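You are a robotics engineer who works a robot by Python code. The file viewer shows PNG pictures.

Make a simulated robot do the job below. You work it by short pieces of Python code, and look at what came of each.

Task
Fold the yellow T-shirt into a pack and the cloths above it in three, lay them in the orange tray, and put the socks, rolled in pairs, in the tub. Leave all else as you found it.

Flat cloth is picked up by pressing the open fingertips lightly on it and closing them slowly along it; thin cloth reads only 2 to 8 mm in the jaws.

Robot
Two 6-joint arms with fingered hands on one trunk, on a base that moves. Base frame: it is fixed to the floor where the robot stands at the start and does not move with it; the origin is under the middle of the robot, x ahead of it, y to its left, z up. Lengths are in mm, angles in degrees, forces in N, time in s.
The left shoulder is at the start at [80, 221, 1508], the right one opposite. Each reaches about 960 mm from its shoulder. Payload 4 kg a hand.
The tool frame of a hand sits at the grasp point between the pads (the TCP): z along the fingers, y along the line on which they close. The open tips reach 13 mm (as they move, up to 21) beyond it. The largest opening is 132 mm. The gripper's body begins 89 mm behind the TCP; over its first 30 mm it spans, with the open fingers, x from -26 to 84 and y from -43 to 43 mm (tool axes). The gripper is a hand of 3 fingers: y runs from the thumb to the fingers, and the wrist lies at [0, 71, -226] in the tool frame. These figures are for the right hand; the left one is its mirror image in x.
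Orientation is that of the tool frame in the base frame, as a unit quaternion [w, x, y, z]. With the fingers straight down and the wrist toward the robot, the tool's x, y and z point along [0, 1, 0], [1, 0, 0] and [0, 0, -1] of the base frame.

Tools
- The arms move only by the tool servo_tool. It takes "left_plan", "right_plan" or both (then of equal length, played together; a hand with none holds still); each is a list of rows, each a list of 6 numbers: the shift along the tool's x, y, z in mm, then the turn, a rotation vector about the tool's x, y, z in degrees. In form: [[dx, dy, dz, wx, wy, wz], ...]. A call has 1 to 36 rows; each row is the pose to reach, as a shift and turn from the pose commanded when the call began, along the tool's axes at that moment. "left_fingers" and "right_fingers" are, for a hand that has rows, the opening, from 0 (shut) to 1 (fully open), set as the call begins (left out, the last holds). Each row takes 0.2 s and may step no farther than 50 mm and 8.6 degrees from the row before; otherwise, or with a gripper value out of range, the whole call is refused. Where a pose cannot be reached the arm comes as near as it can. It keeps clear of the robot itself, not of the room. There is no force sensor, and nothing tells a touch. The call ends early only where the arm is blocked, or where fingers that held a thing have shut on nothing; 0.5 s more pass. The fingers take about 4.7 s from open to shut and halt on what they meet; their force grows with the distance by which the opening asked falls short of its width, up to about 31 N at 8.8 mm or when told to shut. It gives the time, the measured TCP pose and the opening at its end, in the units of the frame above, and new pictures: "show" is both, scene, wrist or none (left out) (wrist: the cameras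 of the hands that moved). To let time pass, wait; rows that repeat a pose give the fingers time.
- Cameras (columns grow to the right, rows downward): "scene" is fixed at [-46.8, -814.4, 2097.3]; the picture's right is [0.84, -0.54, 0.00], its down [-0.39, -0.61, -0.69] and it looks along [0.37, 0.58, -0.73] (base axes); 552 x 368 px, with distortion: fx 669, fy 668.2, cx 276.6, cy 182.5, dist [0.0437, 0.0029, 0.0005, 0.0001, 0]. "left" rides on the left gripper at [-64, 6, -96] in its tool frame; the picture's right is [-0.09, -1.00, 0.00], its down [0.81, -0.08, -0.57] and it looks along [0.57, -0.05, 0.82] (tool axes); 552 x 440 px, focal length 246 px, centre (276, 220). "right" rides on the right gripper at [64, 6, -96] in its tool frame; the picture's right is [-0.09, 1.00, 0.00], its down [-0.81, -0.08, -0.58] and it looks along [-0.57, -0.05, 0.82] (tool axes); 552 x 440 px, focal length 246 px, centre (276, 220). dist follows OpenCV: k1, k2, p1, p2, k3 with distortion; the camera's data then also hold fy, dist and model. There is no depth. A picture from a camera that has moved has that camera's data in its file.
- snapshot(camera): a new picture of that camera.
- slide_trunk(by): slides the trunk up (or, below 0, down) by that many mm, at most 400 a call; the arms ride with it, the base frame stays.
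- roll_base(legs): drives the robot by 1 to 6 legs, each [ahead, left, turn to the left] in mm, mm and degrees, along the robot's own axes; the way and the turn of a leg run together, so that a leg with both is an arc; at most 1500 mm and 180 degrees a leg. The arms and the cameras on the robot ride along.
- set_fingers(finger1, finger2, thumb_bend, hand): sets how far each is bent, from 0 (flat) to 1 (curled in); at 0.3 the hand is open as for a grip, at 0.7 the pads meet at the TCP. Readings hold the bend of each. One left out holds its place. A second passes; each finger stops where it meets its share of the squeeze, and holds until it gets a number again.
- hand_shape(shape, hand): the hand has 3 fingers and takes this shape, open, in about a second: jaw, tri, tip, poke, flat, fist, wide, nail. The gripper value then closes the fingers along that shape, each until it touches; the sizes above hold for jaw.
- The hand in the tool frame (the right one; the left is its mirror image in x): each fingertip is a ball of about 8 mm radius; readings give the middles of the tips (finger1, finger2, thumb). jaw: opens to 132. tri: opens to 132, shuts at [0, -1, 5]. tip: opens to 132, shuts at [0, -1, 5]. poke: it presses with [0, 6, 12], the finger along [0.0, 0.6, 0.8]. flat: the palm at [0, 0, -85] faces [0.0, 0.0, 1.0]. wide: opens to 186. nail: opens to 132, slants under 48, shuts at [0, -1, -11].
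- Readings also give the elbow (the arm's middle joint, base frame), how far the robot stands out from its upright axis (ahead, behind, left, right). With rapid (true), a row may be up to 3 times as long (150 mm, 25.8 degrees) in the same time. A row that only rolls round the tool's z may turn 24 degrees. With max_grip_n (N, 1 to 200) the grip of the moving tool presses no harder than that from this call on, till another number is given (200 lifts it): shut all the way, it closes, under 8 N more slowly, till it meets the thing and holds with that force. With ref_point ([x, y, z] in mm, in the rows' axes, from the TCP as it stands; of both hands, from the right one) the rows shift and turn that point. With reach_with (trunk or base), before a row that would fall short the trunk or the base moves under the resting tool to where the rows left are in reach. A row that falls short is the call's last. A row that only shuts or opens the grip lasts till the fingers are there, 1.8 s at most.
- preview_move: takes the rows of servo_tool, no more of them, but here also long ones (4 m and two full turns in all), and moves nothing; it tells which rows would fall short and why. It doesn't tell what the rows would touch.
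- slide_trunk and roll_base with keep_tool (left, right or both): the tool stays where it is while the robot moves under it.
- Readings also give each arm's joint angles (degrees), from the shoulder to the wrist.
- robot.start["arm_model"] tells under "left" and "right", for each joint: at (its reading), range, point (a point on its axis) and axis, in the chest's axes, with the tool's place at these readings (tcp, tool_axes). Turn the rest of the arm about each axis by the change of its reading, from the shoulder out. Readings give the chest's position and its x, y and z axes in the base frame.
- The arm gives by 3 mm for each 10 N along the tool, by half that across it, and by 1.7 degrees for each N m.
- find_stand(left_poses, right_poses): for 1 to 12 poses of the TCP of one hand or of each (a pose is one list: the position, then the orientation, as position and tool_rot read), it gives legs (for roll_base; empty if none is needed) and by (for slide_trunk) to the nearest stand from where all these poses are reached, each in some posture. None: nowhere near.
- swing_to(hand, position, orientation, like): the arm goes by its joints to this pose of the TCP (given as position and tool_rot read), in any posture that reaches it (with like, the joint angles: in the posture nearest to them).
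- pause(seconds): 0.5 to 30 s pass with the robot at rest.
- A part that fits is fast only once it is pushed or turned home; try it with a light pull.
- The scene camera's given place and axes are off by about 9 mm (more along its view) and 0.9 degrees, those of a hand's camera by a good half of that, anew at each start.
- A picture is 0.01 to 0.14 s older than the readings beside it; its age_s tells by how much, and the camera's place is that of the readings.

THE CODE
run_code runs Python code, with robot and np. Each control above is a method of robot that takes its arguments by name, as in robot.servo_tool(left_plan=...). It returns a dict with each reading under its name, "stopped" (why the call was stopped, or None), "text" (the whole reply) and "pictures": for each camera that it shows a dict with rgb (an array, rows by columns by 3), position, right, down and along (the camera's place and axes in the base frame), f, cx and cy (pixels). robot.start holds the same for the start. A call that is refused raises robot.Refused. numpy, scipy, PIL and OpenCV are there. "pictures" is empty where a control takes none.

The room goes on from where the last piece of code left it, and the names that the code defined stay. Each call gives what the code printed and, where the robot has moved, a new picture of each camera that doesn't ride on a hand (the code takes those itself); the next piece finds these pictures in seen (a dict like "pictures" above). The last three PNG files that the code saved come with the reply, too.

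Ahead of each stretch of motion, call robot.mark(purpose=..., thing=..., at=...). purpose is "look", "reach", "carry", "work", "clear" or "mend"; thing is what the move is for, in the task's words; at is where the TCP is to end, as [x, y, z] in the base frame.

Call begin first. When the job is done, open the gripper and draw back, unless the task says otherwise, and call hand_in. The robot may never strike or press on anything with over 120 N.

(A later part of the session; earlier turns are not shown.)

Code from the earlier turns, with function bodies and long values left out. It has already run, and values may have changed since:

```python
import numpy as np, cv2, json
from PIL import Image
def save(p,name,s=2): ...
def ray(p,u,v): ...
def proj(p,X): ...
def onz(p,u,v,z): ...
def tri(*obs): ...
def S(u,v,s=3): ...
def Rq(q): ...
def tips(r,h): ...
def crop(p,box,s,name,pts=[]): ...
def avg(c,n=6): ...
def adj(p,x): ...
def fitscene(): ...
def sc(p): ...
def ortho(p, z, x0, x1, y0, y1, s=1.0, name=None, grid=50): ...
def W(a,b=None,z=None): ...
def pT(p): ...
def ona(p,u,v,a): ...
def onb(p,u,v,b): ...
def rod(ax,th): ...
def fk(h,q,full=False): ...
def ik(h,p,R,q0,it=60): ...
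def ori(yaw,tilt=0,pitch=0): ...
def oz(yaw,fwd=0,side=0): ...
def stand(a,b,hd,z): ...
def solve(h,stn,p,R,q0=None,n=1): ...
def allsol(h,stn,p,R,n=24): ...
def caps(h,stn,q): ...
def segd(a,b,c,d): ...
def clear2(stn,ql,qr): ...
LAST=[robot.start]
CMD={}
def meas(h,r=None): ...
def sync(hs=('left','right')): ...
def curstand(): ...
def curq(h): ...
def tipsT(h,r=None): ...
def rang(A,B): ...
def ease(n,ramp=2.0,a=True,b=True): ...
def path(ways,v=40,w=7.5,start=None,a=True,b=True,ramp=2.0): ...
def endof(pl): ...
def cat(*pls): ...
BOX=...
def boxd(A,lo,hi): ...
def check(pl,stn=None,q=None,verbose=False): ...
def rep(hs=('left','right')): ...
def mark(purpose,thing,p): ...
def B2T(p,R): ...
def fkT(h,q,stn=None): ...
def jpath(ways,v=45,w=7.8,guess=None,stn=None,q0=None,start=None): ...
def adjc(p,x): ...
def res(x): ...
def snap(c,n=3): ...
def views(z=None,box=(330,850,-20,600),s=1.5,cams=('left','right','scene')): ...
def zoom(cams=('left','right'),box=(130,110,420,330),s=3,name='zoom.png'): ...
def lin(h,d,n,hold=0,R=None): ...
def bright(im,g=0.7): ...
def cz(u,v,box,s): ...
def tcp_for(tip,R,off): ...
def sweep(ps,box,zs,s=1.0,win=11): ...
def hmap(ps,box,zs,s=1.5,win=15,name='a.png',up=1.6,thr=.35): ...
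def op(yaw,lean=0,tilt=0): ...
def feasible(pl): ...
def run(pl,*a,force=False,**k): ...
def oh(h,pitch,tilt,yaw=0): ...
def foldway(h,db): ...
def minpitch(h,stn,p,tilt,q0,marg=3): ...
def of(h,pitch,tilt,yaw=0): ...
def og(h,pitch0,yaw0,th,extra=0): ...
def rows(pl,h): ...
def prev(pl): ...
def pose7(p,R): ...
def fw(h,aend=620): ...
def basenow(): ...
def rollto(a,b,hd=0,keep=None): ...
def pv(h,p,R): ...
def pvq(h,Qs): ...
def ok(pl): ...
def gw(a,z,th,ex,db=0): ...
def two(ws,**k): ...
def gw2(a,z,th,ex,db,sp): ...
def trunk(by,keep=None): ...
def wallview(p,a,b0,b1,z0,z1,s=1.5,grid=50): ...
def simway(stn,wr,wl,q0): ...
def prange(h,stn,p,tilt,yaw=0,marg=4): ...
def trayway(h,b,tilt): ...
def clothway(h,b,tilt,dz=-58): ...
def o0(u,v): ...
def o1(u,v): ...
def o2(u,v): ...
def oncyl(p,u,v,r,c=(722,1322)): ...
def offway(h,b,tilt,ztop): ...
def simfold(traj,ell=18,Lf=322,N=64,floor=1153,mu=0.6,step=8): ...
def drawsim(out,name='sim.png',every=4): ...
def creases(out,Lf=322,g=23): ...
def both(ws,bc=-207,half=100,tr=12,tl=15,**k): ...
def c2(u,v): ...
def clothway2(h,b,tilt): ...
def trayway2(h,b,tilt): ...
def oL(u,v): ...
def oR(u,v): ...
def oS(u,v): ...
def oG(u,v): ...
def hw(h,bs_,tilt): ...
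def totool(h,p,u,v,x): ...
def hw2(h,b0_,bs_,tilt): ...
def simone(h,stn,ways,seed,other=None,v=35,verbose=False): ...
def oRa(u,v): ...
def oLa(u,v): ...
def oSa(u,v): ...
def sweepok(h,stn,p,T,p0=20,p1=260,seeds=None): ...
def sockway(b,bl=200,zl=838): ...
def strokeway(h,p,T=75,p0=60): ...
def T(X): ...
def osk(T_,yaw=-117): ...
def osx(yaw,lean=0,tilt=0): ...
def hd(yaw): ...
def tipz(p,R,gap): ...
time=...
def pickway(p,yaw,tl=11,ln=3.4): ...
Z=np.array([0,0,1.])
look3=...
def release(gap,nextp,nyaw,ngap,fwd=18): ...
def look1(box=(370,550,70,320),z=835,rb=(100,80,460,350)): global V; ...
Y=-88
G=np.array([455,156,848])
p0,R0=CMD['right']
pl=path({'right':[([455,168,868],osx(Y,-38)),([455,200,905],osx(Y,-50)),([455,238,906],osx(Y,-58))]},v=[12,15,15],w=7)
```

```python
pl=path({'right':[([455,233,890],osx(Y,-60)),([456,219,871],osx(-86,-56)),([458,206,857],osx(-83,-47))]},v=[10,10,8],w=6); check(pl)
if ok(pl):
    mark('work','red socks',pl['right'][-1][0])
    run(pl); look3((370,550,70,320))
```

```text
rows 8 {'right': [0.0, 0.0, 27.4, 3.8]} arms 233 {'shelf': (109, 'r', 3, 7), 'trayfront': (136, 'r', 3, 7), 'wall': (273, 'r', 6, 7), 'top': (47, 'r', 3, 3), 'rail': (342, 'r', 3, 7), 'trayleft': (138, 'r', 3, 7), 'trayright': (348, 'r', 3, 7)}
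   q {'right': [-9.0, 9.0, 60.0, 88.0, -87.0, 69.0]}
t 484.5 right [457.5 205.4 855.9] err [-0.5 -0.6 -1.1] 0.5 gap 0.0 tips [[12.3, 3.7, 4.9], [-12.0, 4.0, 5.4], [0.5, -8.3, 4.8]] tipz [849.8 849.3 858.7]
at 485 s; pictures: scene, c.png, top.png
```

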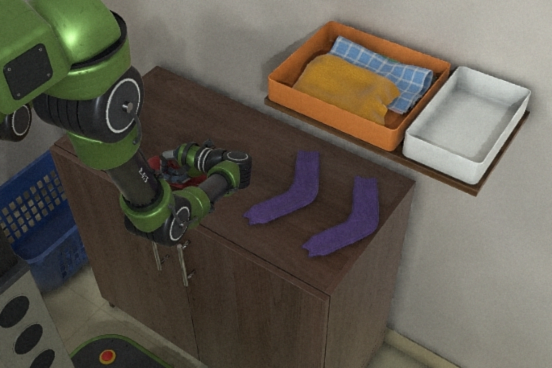

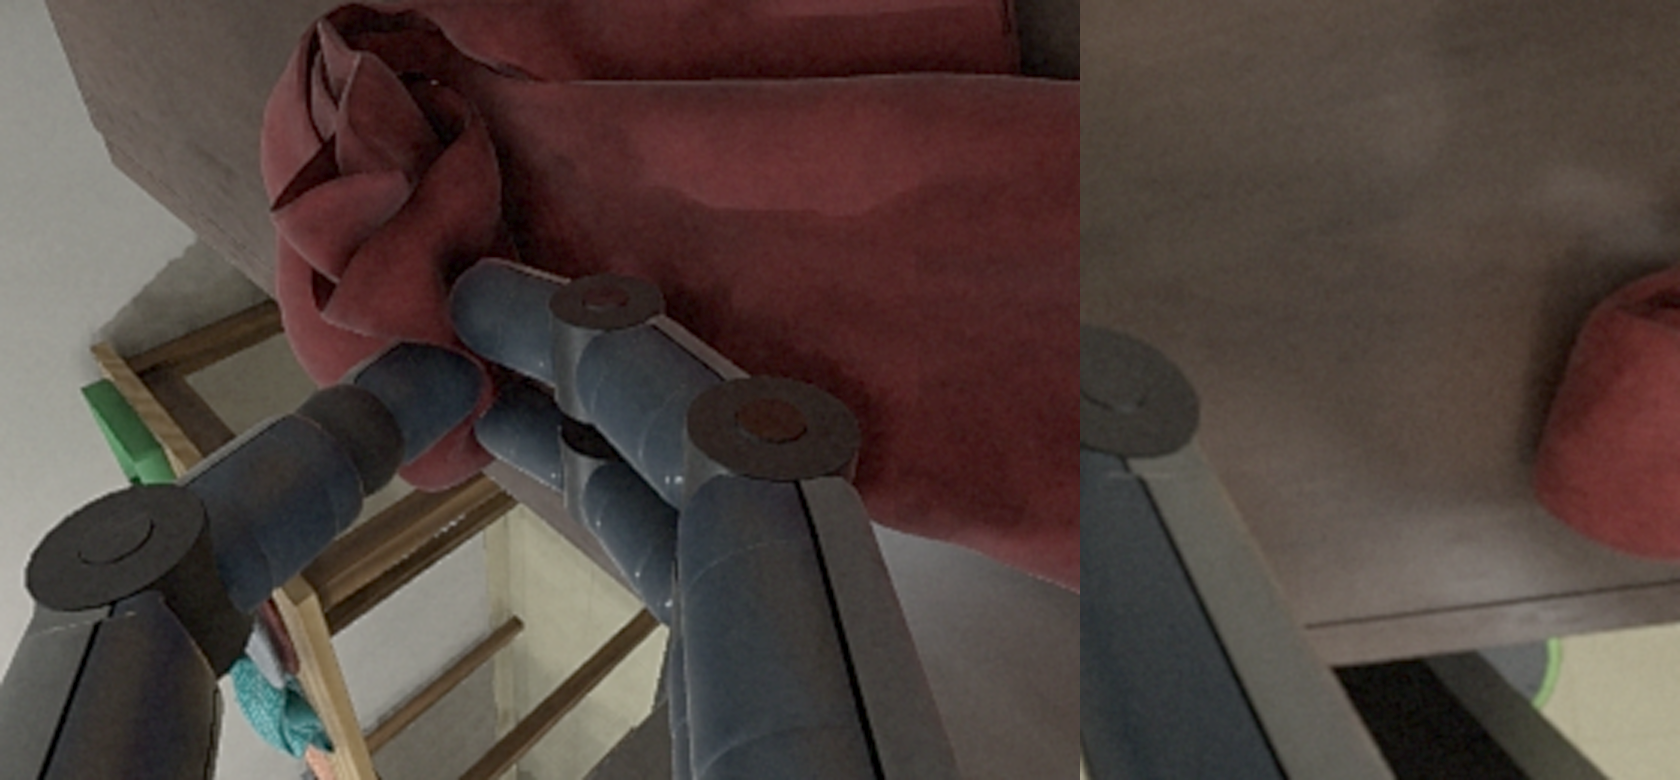

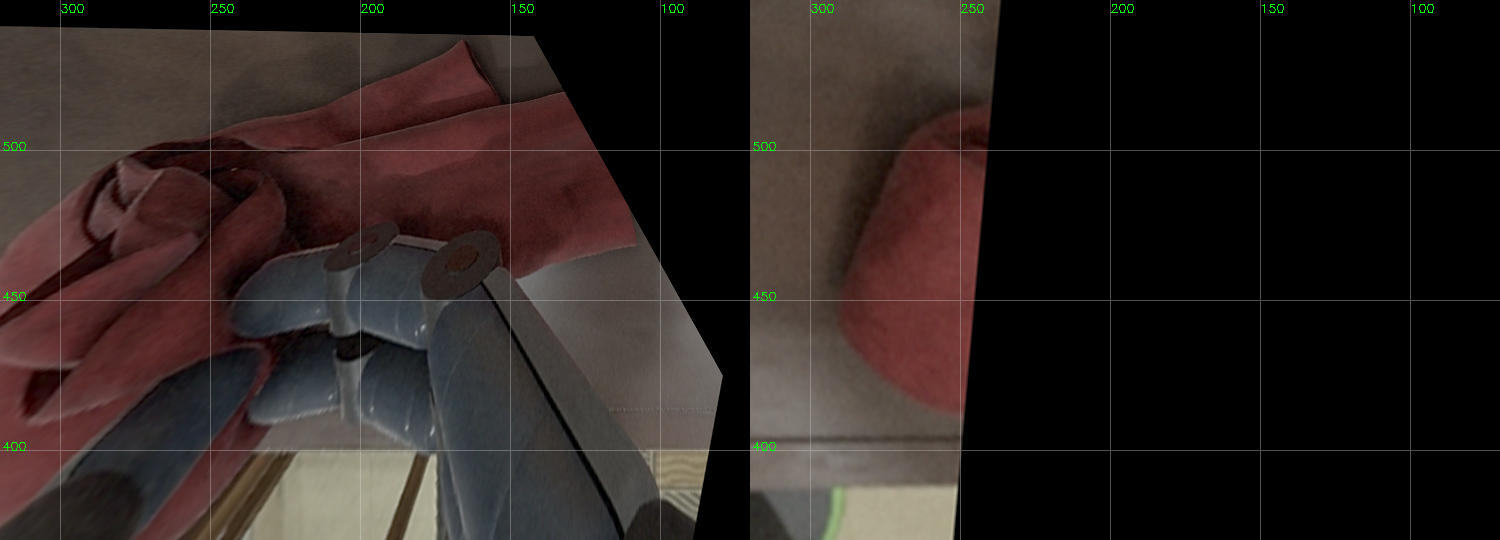

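```python
release(16,[462,245,905],-88,56,fwd=14)
look1((380,580,80,310),z=840)
```

```text
rows 10 {'right': [0.0, 0.0, 27.4, 9.2]} arms 143 {'shelf': (63, 'r', 3, 2), 'trayfront': (86, 'r', 3, 2), 'wall': (272, 'r', 6, 0), 'top': (82, 'r', 4, 0), 'rail': (240, 'r', 3, 9), 'trayleft': (89, 'r', 3, 2), 'trayright': (332, 'r', 3, 1)}
   q {'right': [-39.0, 15.0, 83.0, 21.0, -82.0, 127.0]}
t 488.9 right [461.  244.6 904.3] err [-1.  -0.4 -0.7] 0.5 gap 56.0 tips [[11.7, 35.9, 5.7], [-12.3, 35.9, 4.9], [-0.1, -37.0, 3.7]] tipz [907.4 908.2 891.8]
at 489 s; pictures: scene, c.png
```

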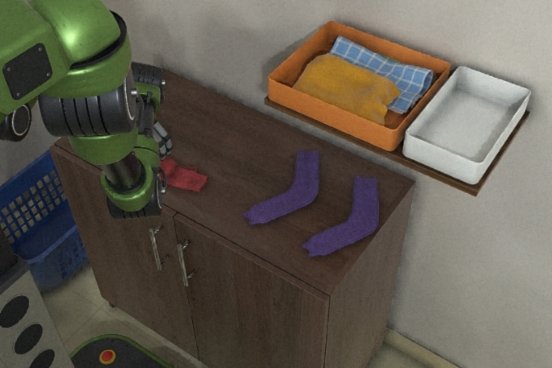

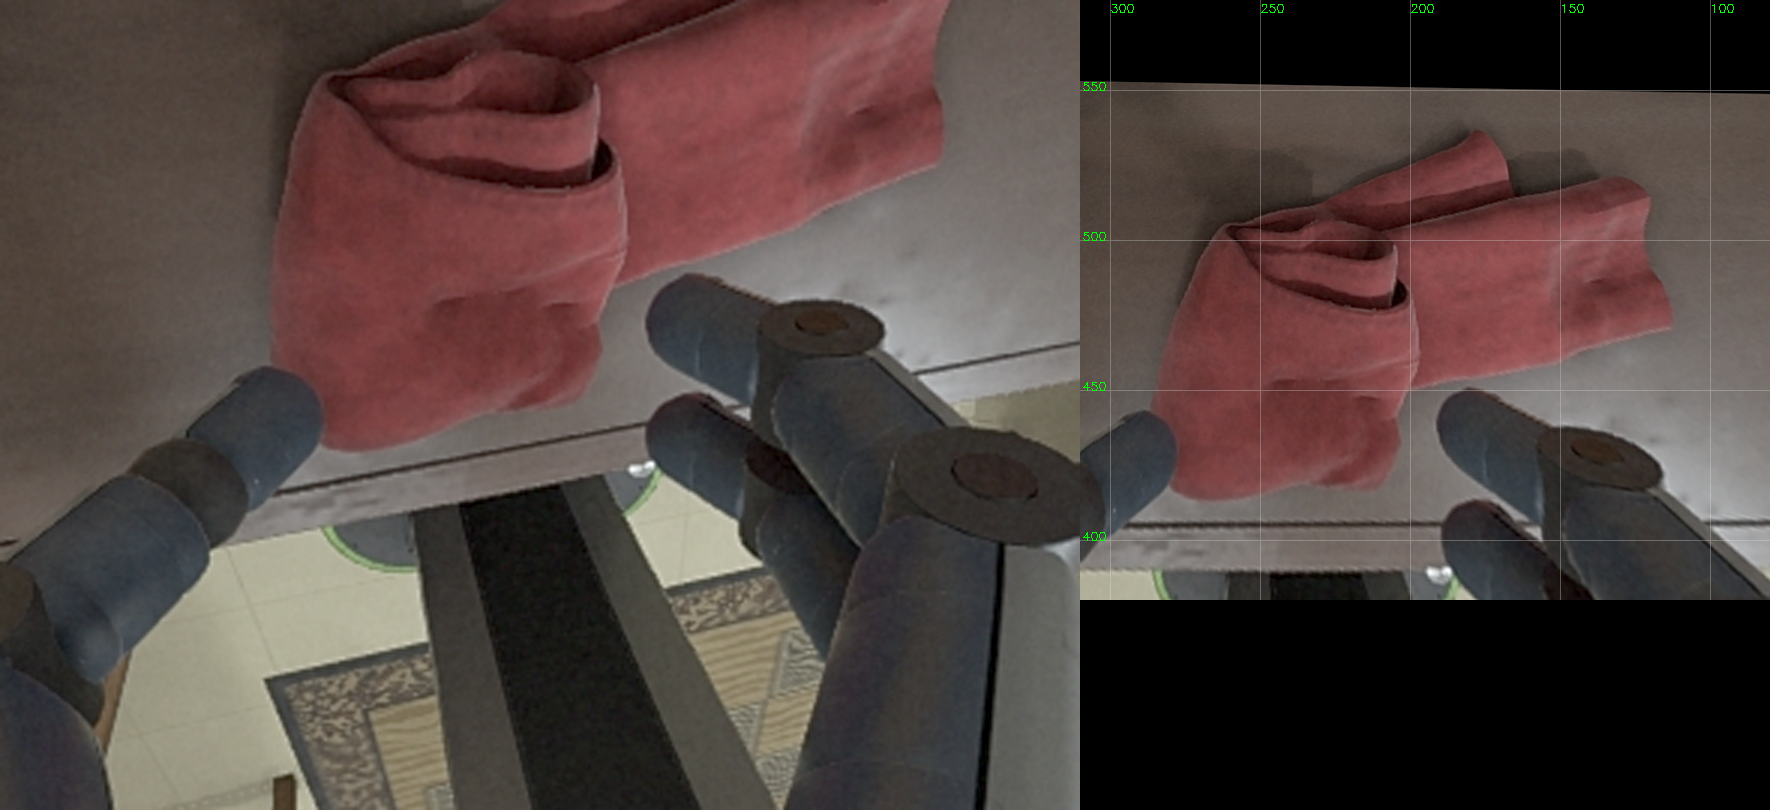

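```python
Y=-95; d=hd(Y); E=np.array([464,278,0.])
G=E+17.5*d+842.3*Z; print(tipz(G,osx(Y,16),46).round(1))
mark('reach','red socks',G)
pl=path({'right':[(G-4*d+22*Z,osx(Y,16)),(G,osx(Y,16))]},v=[18,9]); check(pl)
if ok(pl):
    run(pl,fr=47/132); look1((380,580,80,310),z=840)
```

```text
[[471.7 228.5 846. ]
 [447.8 230.6 846. ]
 [465.  289.6 829.8]]
rows 7 {'right': [0.0, 0.0, 34.4, 4.2]} arms 123 {'shelf': (225, 'r', 3, 0), 'trayfront': (235, 'r', 3, 0), 'wall': (276, 'r', 6, 6), 'top': (88, 'r', 4, 6), 'rail': (244, 'r', 3, 0), 'trayleft': (236, 'r', 3, 0), 'trayright': (456, 'r', 1, 0)}
   q {'right': [-41.0, 19.0, 68.0, 18.0, -69.0, 132.0]}
t 490.5 right [461.7 261.8 843.4] err [-0.7  1.2  1.1] 0.3 gap 46.1 tips [[11.9, 30.7, 4.7], [-12.2, 29.8, 5.4], [-0.5, -31.7, 3.9]] tipz [847.2 846.4 831. ]
at 491 s; pictures: scene, c.png
```

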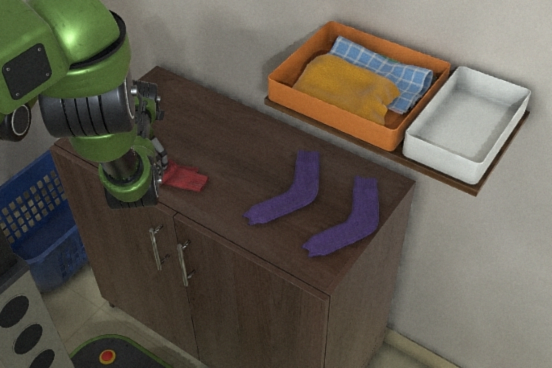

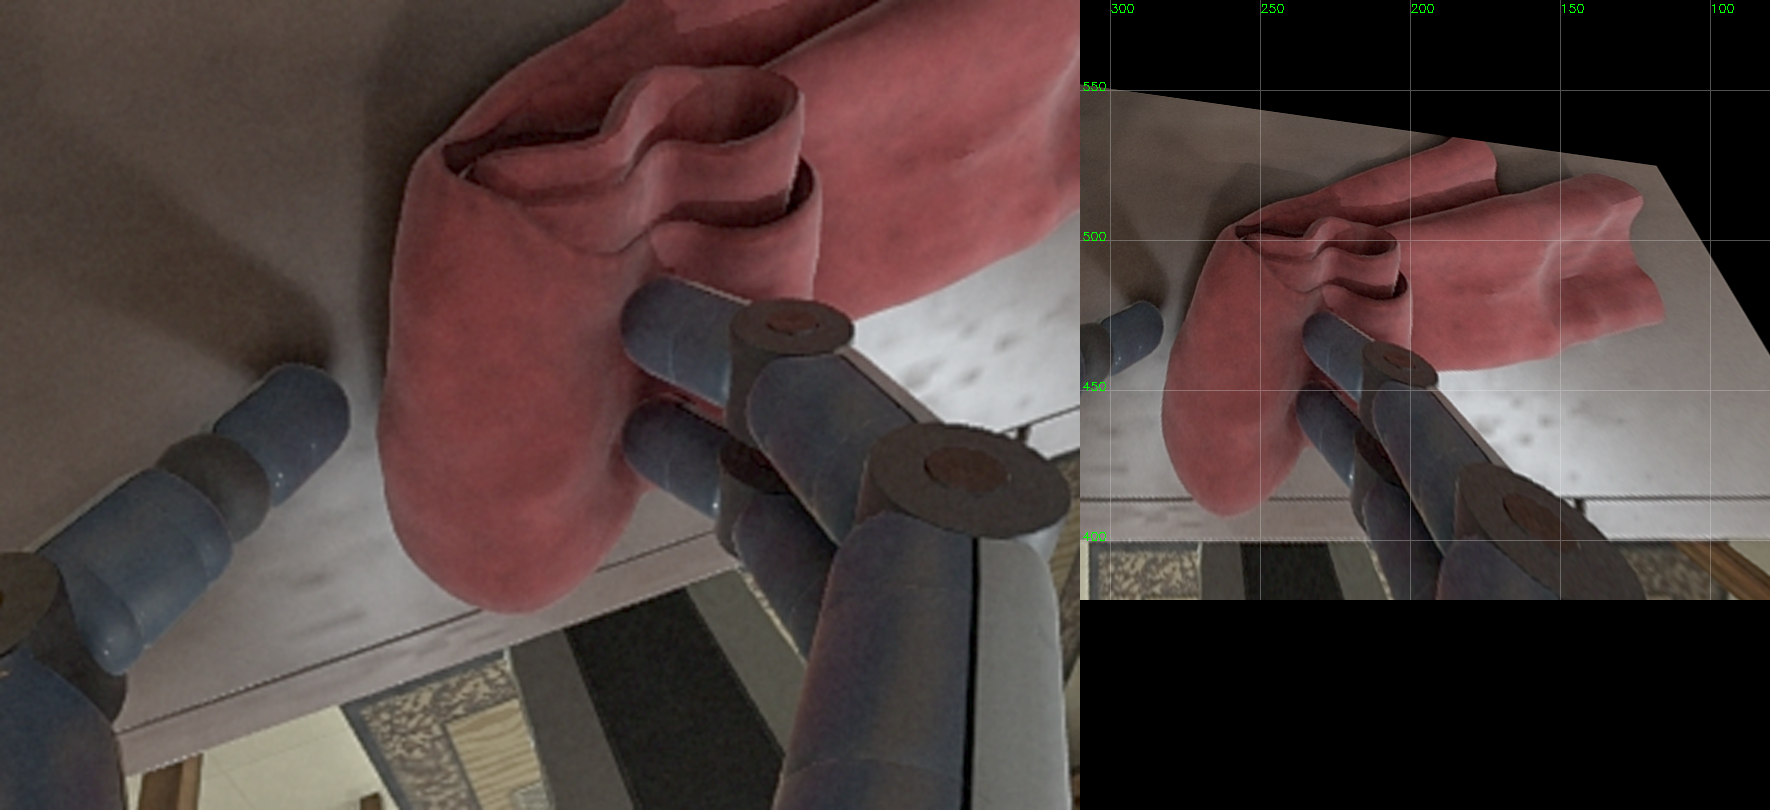

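```python
p0,R0=CMD['right']
pl={'right':[(p0+(11*d+0.5*Z)*f,R0) for f in (.1,.25,.4,.55,.7,.85,1)]}
run(pl,fr=0,max_grip_n=20); look1((380,580,80,310),z=840)
```

```text
t 493.0 right [460.1 249.9 842.8] err [-1.4  0.3  0. ] 0.4 gap 2.6 tips [[12.4, 13.7, 5.6], [-11.6, 9.8, 7.6], [0.3, -13.7, 5.0]] tipz [841.2 838.3 834.2]
at 493 s; pictures: scene, c.png
```

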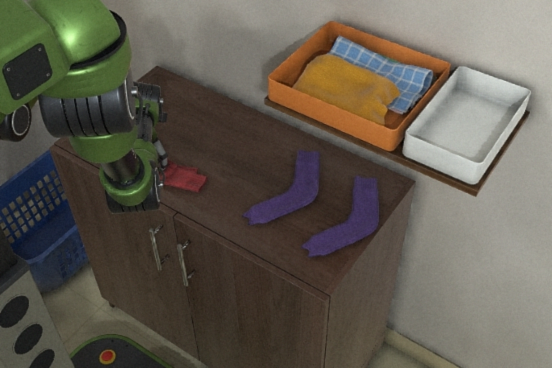

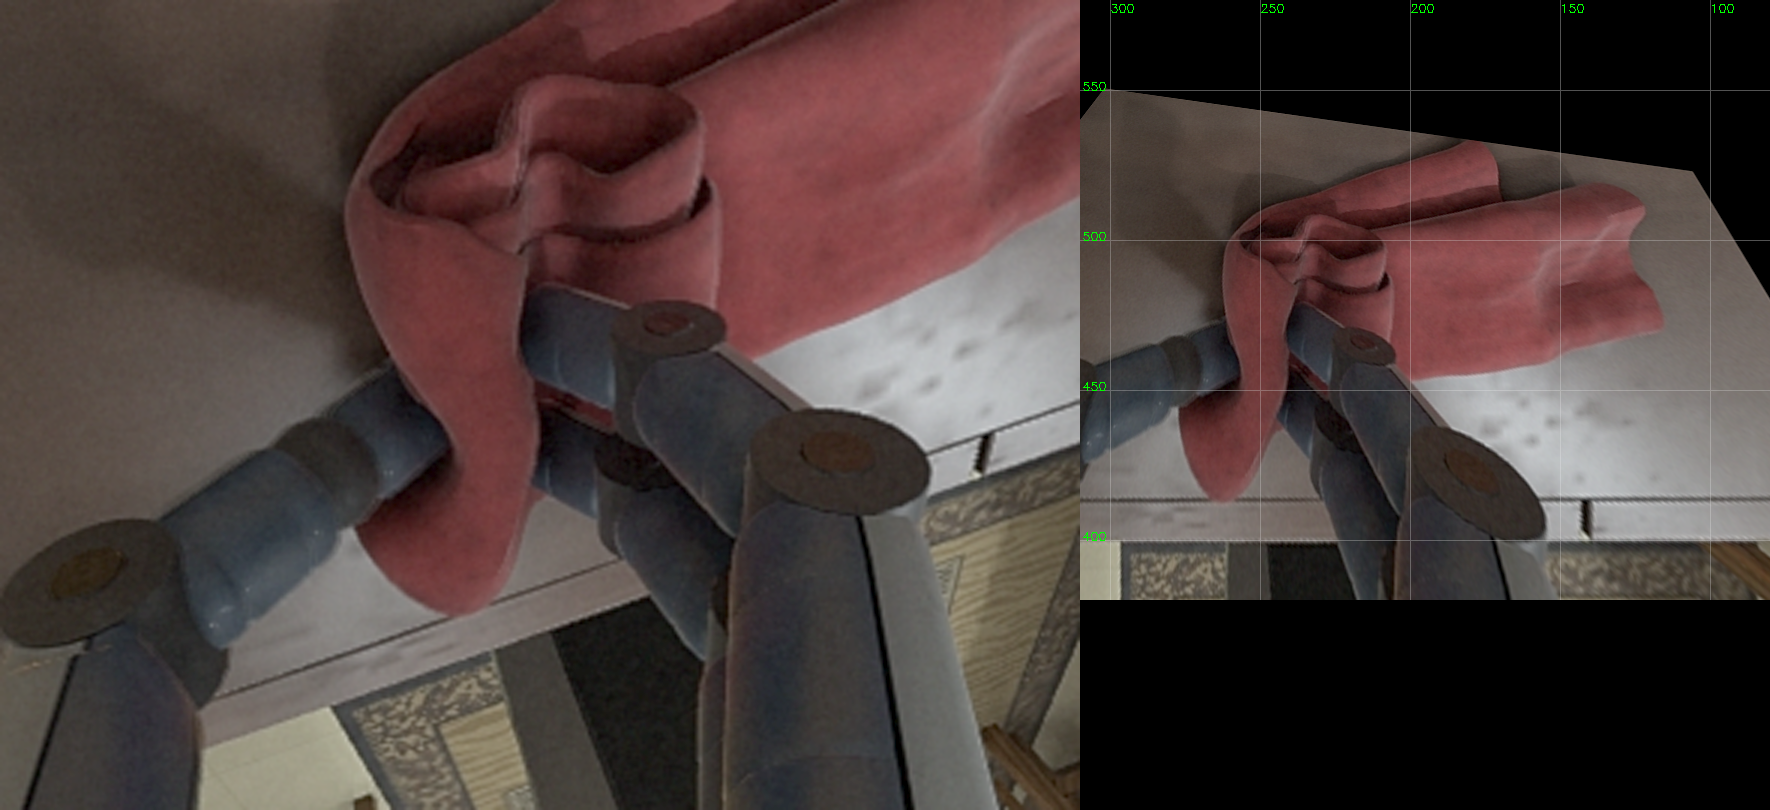

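```python
pl=path({'right':[([463,246,860],osx(-94,10)),([470,220,879],osx(-89,-12)),([478,192,872],osx(-84,-34)),([481,181,857],osx(-82,-46))]},v=[14,16,16,12],w=7.5); check(pl)
if ok(pl):
    mark('work','red socks',pl['right'][-1][0])
    run(pl); look3((380,580,80,310),z=840)
```

```text
rows 11 {'right': [0.0, 0.0, 24.3, 9.0]} arms 141 {'shelf': (66, 'r', 3, 8), 'trayfront': (89, 'r', 3, 7), 'wall': (249, 'r', 6, 10), 'top': (72, 'r', 4, 10), 'rail': (268, 'r', 3, 4), 'trayleft': (91, 'r', 3, 7), 'trayright': (324, 'r', 3, 10)}
   q {'right': [-6.0, 13.0, 56.0, 85.0, -91.0, 68.0]}
t 499.6 right [480.6 180.9 856.1] err [-0.4 -0.1 -0.9] 0.4 gap 1.9 tips [[12.0, 10.4, 4.1], [-11.5, 8.8, 5.2], [0.5, -10.4, 4.0]] tipz [845.7 846.2 860.8]
at 500 s; pictures: scene, c.png, top.png
```

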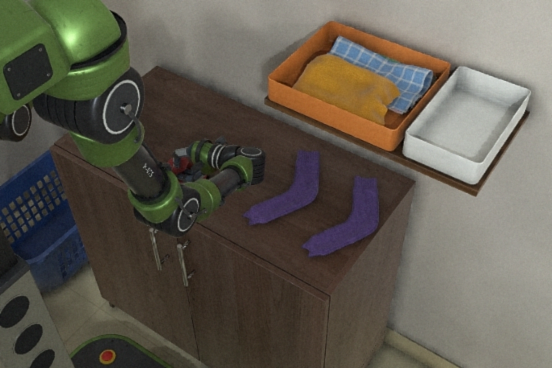

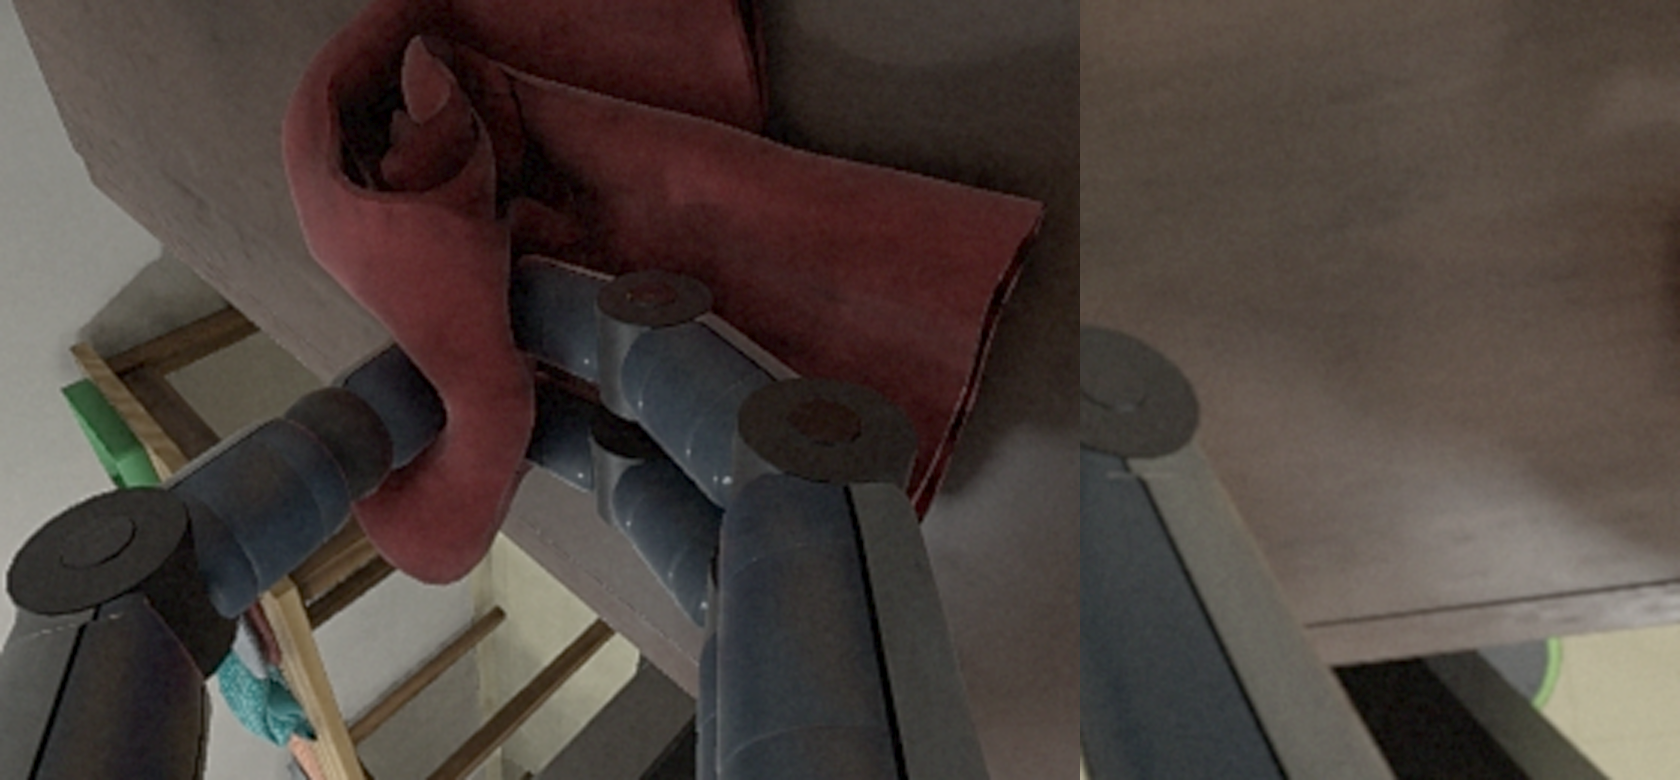

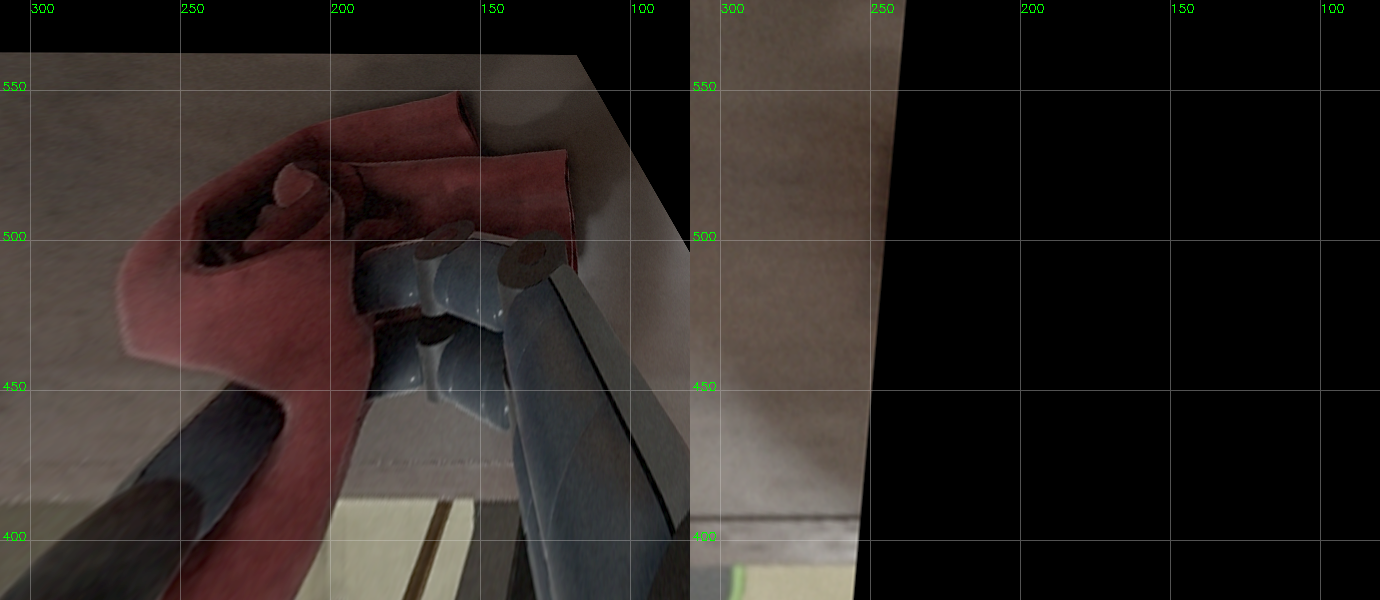

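```python
release(20,[490,195,910],-82,70,fwd=18)
look1((400,600,70,300),z=840)
```

```text
rows 10 {'right': [0.0, 0.0, 22.8, 8.5]} arms 181 {'shelf': (33, 'r', 3, 3), 'trayfront': (55, 'r', 3, 3), 'wall': (247, 'r', 6, 0), 'top': (82, 'r', 4, 0), 'rail': (217, 'r', 3, 9), 'trayleft': (58, 'r', 3, 3), 'trayright': (302, 'r', 3, 1)}
   q {'right': [-32.0, 15.0, 85.0, 24.0, -88.0, 116.0]}
t 504.8 right [489.5 194.8 909.4] err [-0.5 -0.2 -0.6] 0.4 gap 69.4 tips [[12.0, 41.6, 6.1], [-12.0, 43.2, 4.9], [0.3, -44.2, 4.8]] tipz [913.5 915.1 894.1]
at 505 s; pictures: scene, c.png
```

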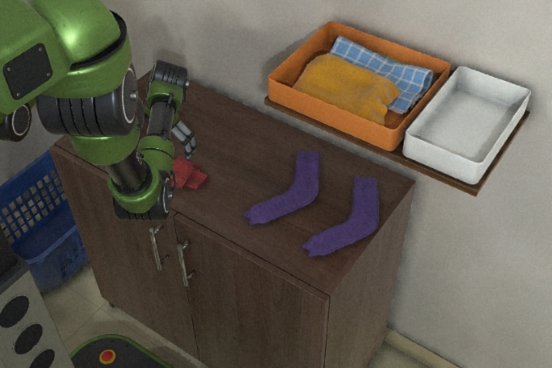

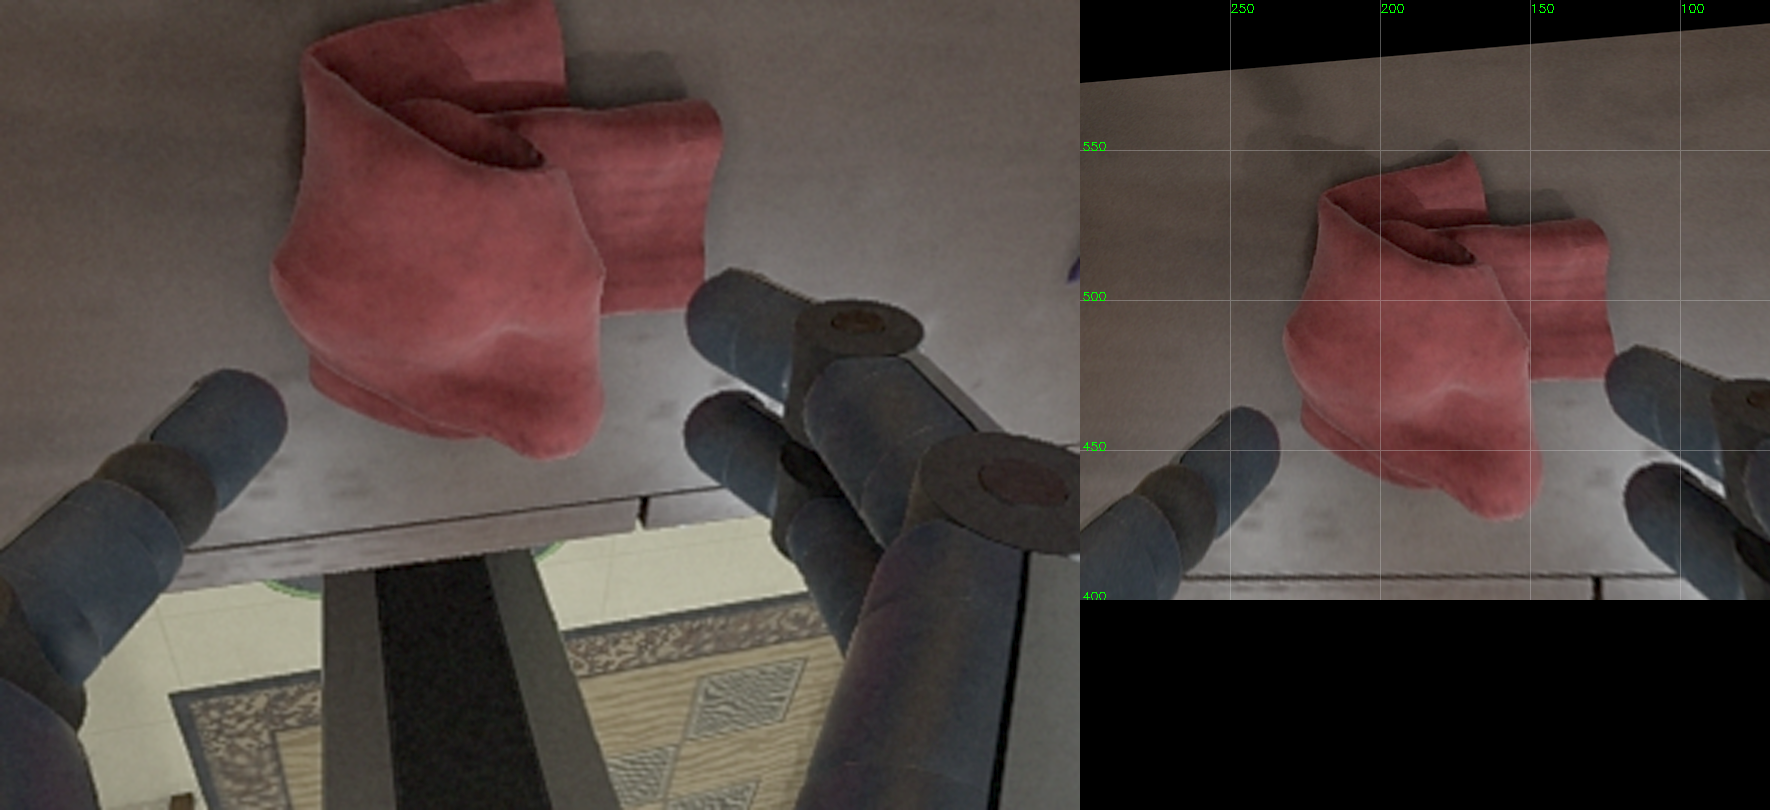

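```python
BOX['tubfront']=([553,-537,1150],[562,-374,1212]); BOX['tubback']=([813,-537,1150],[826,-374,1212]); BOX['tubright']=([553,-538,1150],[822,-529,1212])
tt=[([760,-455,1178],-175,-35),([760,-455,1178],-175,-20),([700,-455,1270],-175,-10),([660,-450,1340],-170,-10),([650,-455,1176],-175,-5),([600,-455,1270],-175,0),([520,-330,1345],-150,-10),([470,-100,1250],-120,0)]
for bb in (155,80,20,-30):
  for zt in (1540,1585):
    stn=stand(10.5,bb,0,zt); o=[]
    for p_,y_,l_ in tt:
        q,e,ea=solve('right',stn,p_,osx(y_,l_),[10,20,80,0,-50,140]); o.append('%d|%d,%d,%d,%d'%(e,q[2],q[3],q[4],q[5]))
    print(bb,zt,o)
p=snap('scene'); Image.fromarray(ortho(p,1211,500,850,-580,-20,2)).save('top.png')
```

```text
155 1540 ['0|55,61,-51,116', '0|47,43,-56,127', '0|64,32,-79,142', '0|74,36,-92,143', '0|68,30,-79,138', '0|80,28,-97,144', '8|111,55,-115,148', '45|131,50,-115,144']
155 1585 ['0|48,66,-47,107', '0|39,47,-51,121', '0|62,32,-75,139', '0|74,36,-89,141', '0|64,31,-74,135', '0|79,27,-92,142', '0|111,53,-113,143', '22|129,46,-115,136']
80 1540 ['0|71,52,-50,128', '0|64,36,-59,139', '0|78,28,-83,149', '0|87,32,-95,150', '0|82,26,-82,145', '0|93,25,-100,151', '11|121,52,-115,155', '29|133,42,-115,149']
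80 1585 ['0|65,57,-46,120', '0|59,39,-54,134', '0|77,28,-78,147', '0|87,32,-92,148', '0|78,27,-76,143', '0|91,24,-96,149', '0|121,49,-113,150', '3|131,39,-115,143']
20 1540 ['0|80,45,-48,135', '0|74,31,-60,146', '0|87,24,-85,155', '0|95,29,-97,156', '0|90,23,-83,151', '0|100,22,-102,156', '13|127,47,-115,161', '16|133,36,-115,153']
20 1585 ['0|74,50,-44,129', '0|69,33,-55,142', '0|85,24,-80,153', '0|95,29,-93,153', '0|86,23,-77,149', '0|99,22,-97,154', '0|127,45,-113,155', '0|131,33,-112,148']
-30 1540 ['0|85,39,-47,142', '0|79,26,-60,151', '0|92,21,-86,159', '0|101,26,-99,160', '0|95,20,-83,156', '0|106,19,-104,160', '13|131,42,-115,164', '4|131,30,-115,156']
-30 1585 ['0|80,44,-42,135', '0|75,28,-55,148', '0|90,21,-81,157', '0|100,26,-94,157', '0|92,20,-78,154', '0|104,19,-98,158', '0|131,40,-112,159', '0|129,29,-109,152']
at 505 s; pictures: top.png
```

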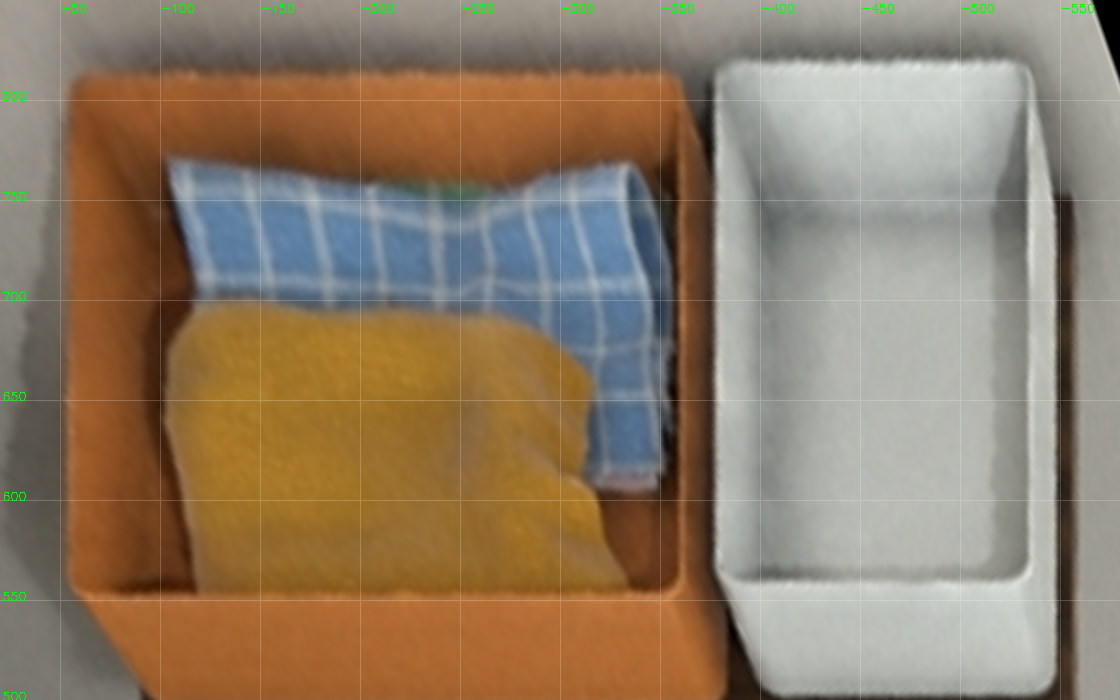

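```python
Y=-88; G=np.array([489,191,841.5]); print(tipz(G,osx(Y,0),82).round(1))
mark('reach','red sock roll',G)
pl=path({'right':[(G+30*Z,osx(Y,2)),(G,osx(Y,0))]},v=[16,10]); check(pl)
if ok(pl):
    run(pl,fr=83/132)
    run({'right':lin('right',[0,0,0],1,0)},fr=24/132,max_grip_n=6)
    look1((400,600,70,300),z=840)
```

```text
[[502.7 142.4 836.5]
 [478.7 141.6 836.5]
 [487.3 240.5 837.5]]
rows 7 {'right': [0.0, 0.0, 28.9, 4.9]} arms 189 {'shelf': (118, 'r', 3, 3), 'trayfront': (134, 'r', 3, 2), 'wall': (251, 'r', 6, 6), 'top': (92, 'r', 4, 6), 'rail': (223, 'r', 3, 0), 'trayleft': (136, 'r', 3, 2), 'trayright': (410, 'r', 1, 6), 'tubfront': (422, 'r', 1, 5), 'tubback': (530, 'r', 3, 4), 'tubright': (555, 'r', 1, 4)}
   q {'right': [-25.0, 10.0, 77.0, 38.0, -73.0, 107.0]}
t 506.6 right [488.4 190.8 840.7] err [-0.6 -0.2 -0.8] 0.3 gap 83.2 tips [[12.3, 49.3, 6.3], [-11.1, 49.3, 5.7], [0.0, -49.9, 3.8]] tipz [834.4 835.1 836.8]
t 508.3 right [488.3 190.8 840.8] err [-0.7 -0.2 -0.7] 0.4 gap 24.6 tips [[12.6, 18.9, 3.4], [-11.9, 17.8, 4.0], [-0.3, -16.9, 1.7]] tipz [837.4 836.9 839.1]
at 508 s; pictures: scene, c.png
```

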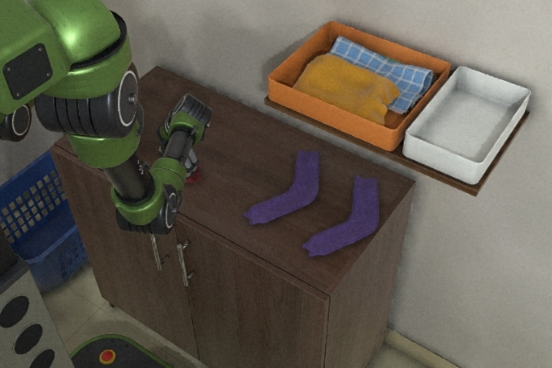

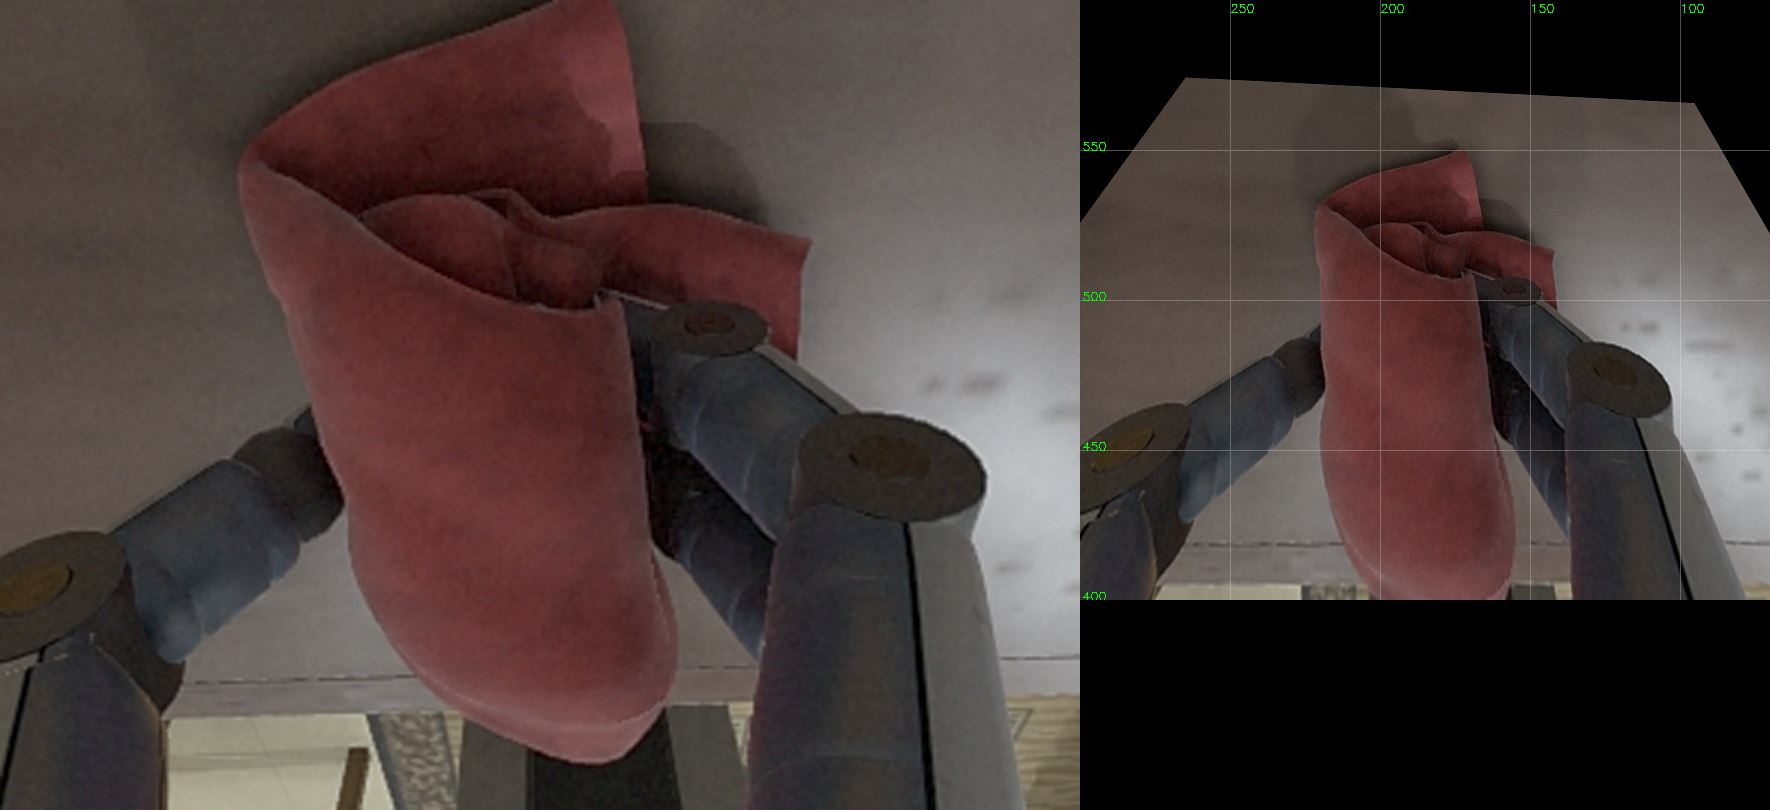

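```python
mark('carry','red sock roll',[760,-455,1178])
trunk(1545-LAST[0]['chest position'][2])
look1((400,600,70,300),z=880)
ws=[([455,90,1060],oz(-108,12)),([440,-80,1260],oz(-130,28)),([540,-340,1335],oz(-158,28)),([680,-455,1290],osx(-176,-18))]
pl=path({'right':ws},v=[42,45,45,35],w=7); check(pl); print(ok(pl))
```

```text
chest 1544.4 None
rows 25 {'right': [42.1, 7.0, 0.0, 10.1]} arms 235 {'shelf': (92, 'r', 5, 9), 'trayfront': (77, 'r', 5, 10), 'wall': (116, 'r', 5, 24), 'top': (167, 'r', 4, 0), 'rail': (223, 'r', 6, 6), 'trayleft': (83, 'r', 5, 10), 'trayright': (86, 'r', 5, 24), 'tubfront': (98, 'r', 5, 21), 'tubback': (134, 'r', 5, 24), 'tubright': (86, 'r', 5, 24)}
   q {'right': [41.0, 47.0, 78.0, 38.0, -79.0, 144.0]}
PREVIEW right hand would fall short: row 10, 11, 12, 13, 14, 15, 16 (row 10: joint 3 at its end (1 is at the shoulder); short by 33.0 mm and 3.0 degrees; another posture of the arm reaches the last pose; with reach_with the robot looks for a place from which the rows are in reach)
right fingertips at the last pose, as now bent (base frame): [[798.0, -163.0, 1280.0], [786.0, -142.0, 1279.0], [822.0, -137.0, 1292.0]]
False
at 511 s; pictures: scene, c.png
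```

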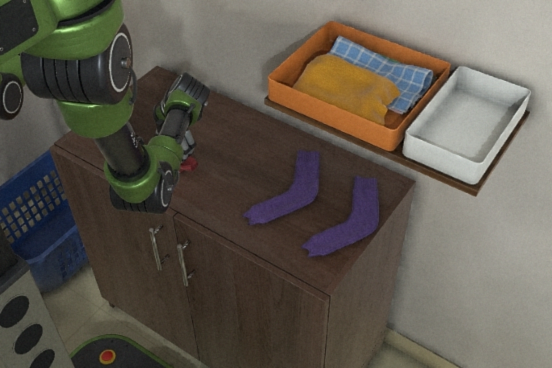

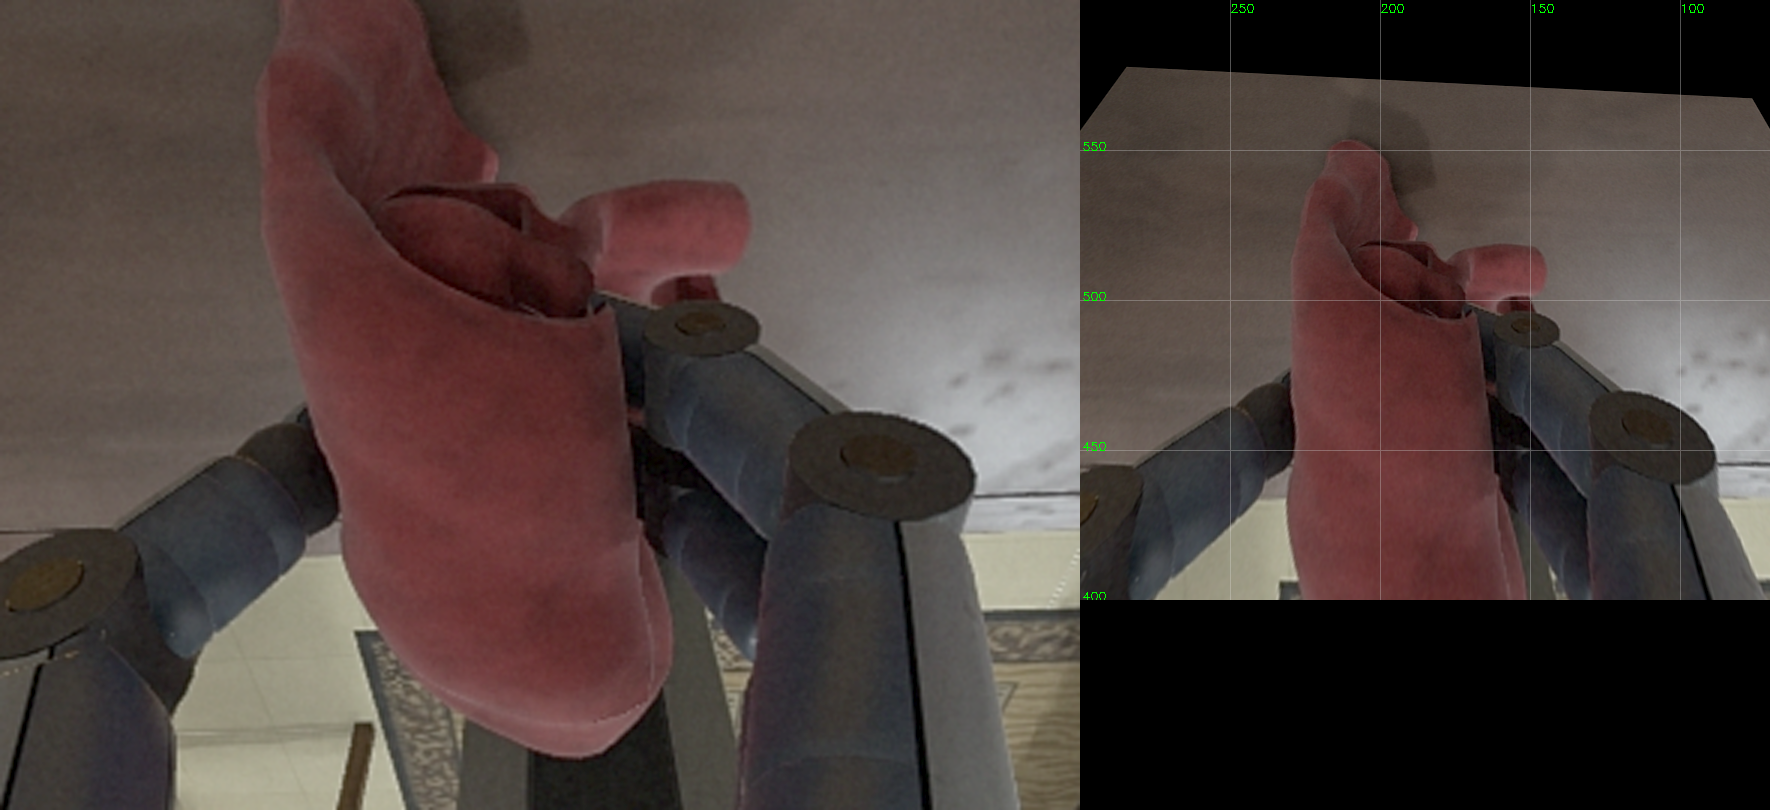

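```python
ws=[([500,140,1070],oz(-105,10)),([545,50,1255],oz(-125,24)),([605,-140,1322],oz(-145,26)),([655,-370,1315],oz(-168,20)),([695,-452,1275],osx(-177,-16))]
pl=path({'right':ws},v=[42,45,45,42,30],w=7); check(pl)
if ok(pl):
    run(pl); time.sleep(.5)
    V={c:snap(c,2) for c in('right','scene')}
    Image.fromarray(bright(crop(V['right'],(0,0,552,440),2,'c.png'))).save('c.png'); crop(V['scene'],(380,10,552,200),5,'c2.png')
```

```text
rows 25 {'right': [0.0, 0.0, 11.7, 8.6]} arms 229 {'shelf': (100, 'r', 3, 1), 'trayfront': (70, 'r', 5, 11), 'wall': (101, 'r', 5, 24), 'top': (169, 'r', 4, 0), 'rail': (110, 'r', 5, 11), 'trayleft': (71, 'r', 5, 11), 'trayright': (72, 'r', 5, 23), 'tubfront': (113, 'r', 5, 19), 'tubback': (112, 'r', 5, 24), 'tubright': (76, 'r', 5, 24)}
   q {'right': [39.0, 48.0, 74.0, 35.0, -77.0, 144.0]}
t 516.9 right [ 695.4 -452.4 1275.2] err [ 0.4 -0.4  0.2] 0.1 gap 17.9 tips [[12.4, 17.4, 5.0], [-12.2, 18.0, 5.4], [0.1, -16.4, 3.8]] tipz [1265.6 1265.1 1276.1]
at 517 s; pictures: scene, c.png, c2.png
```

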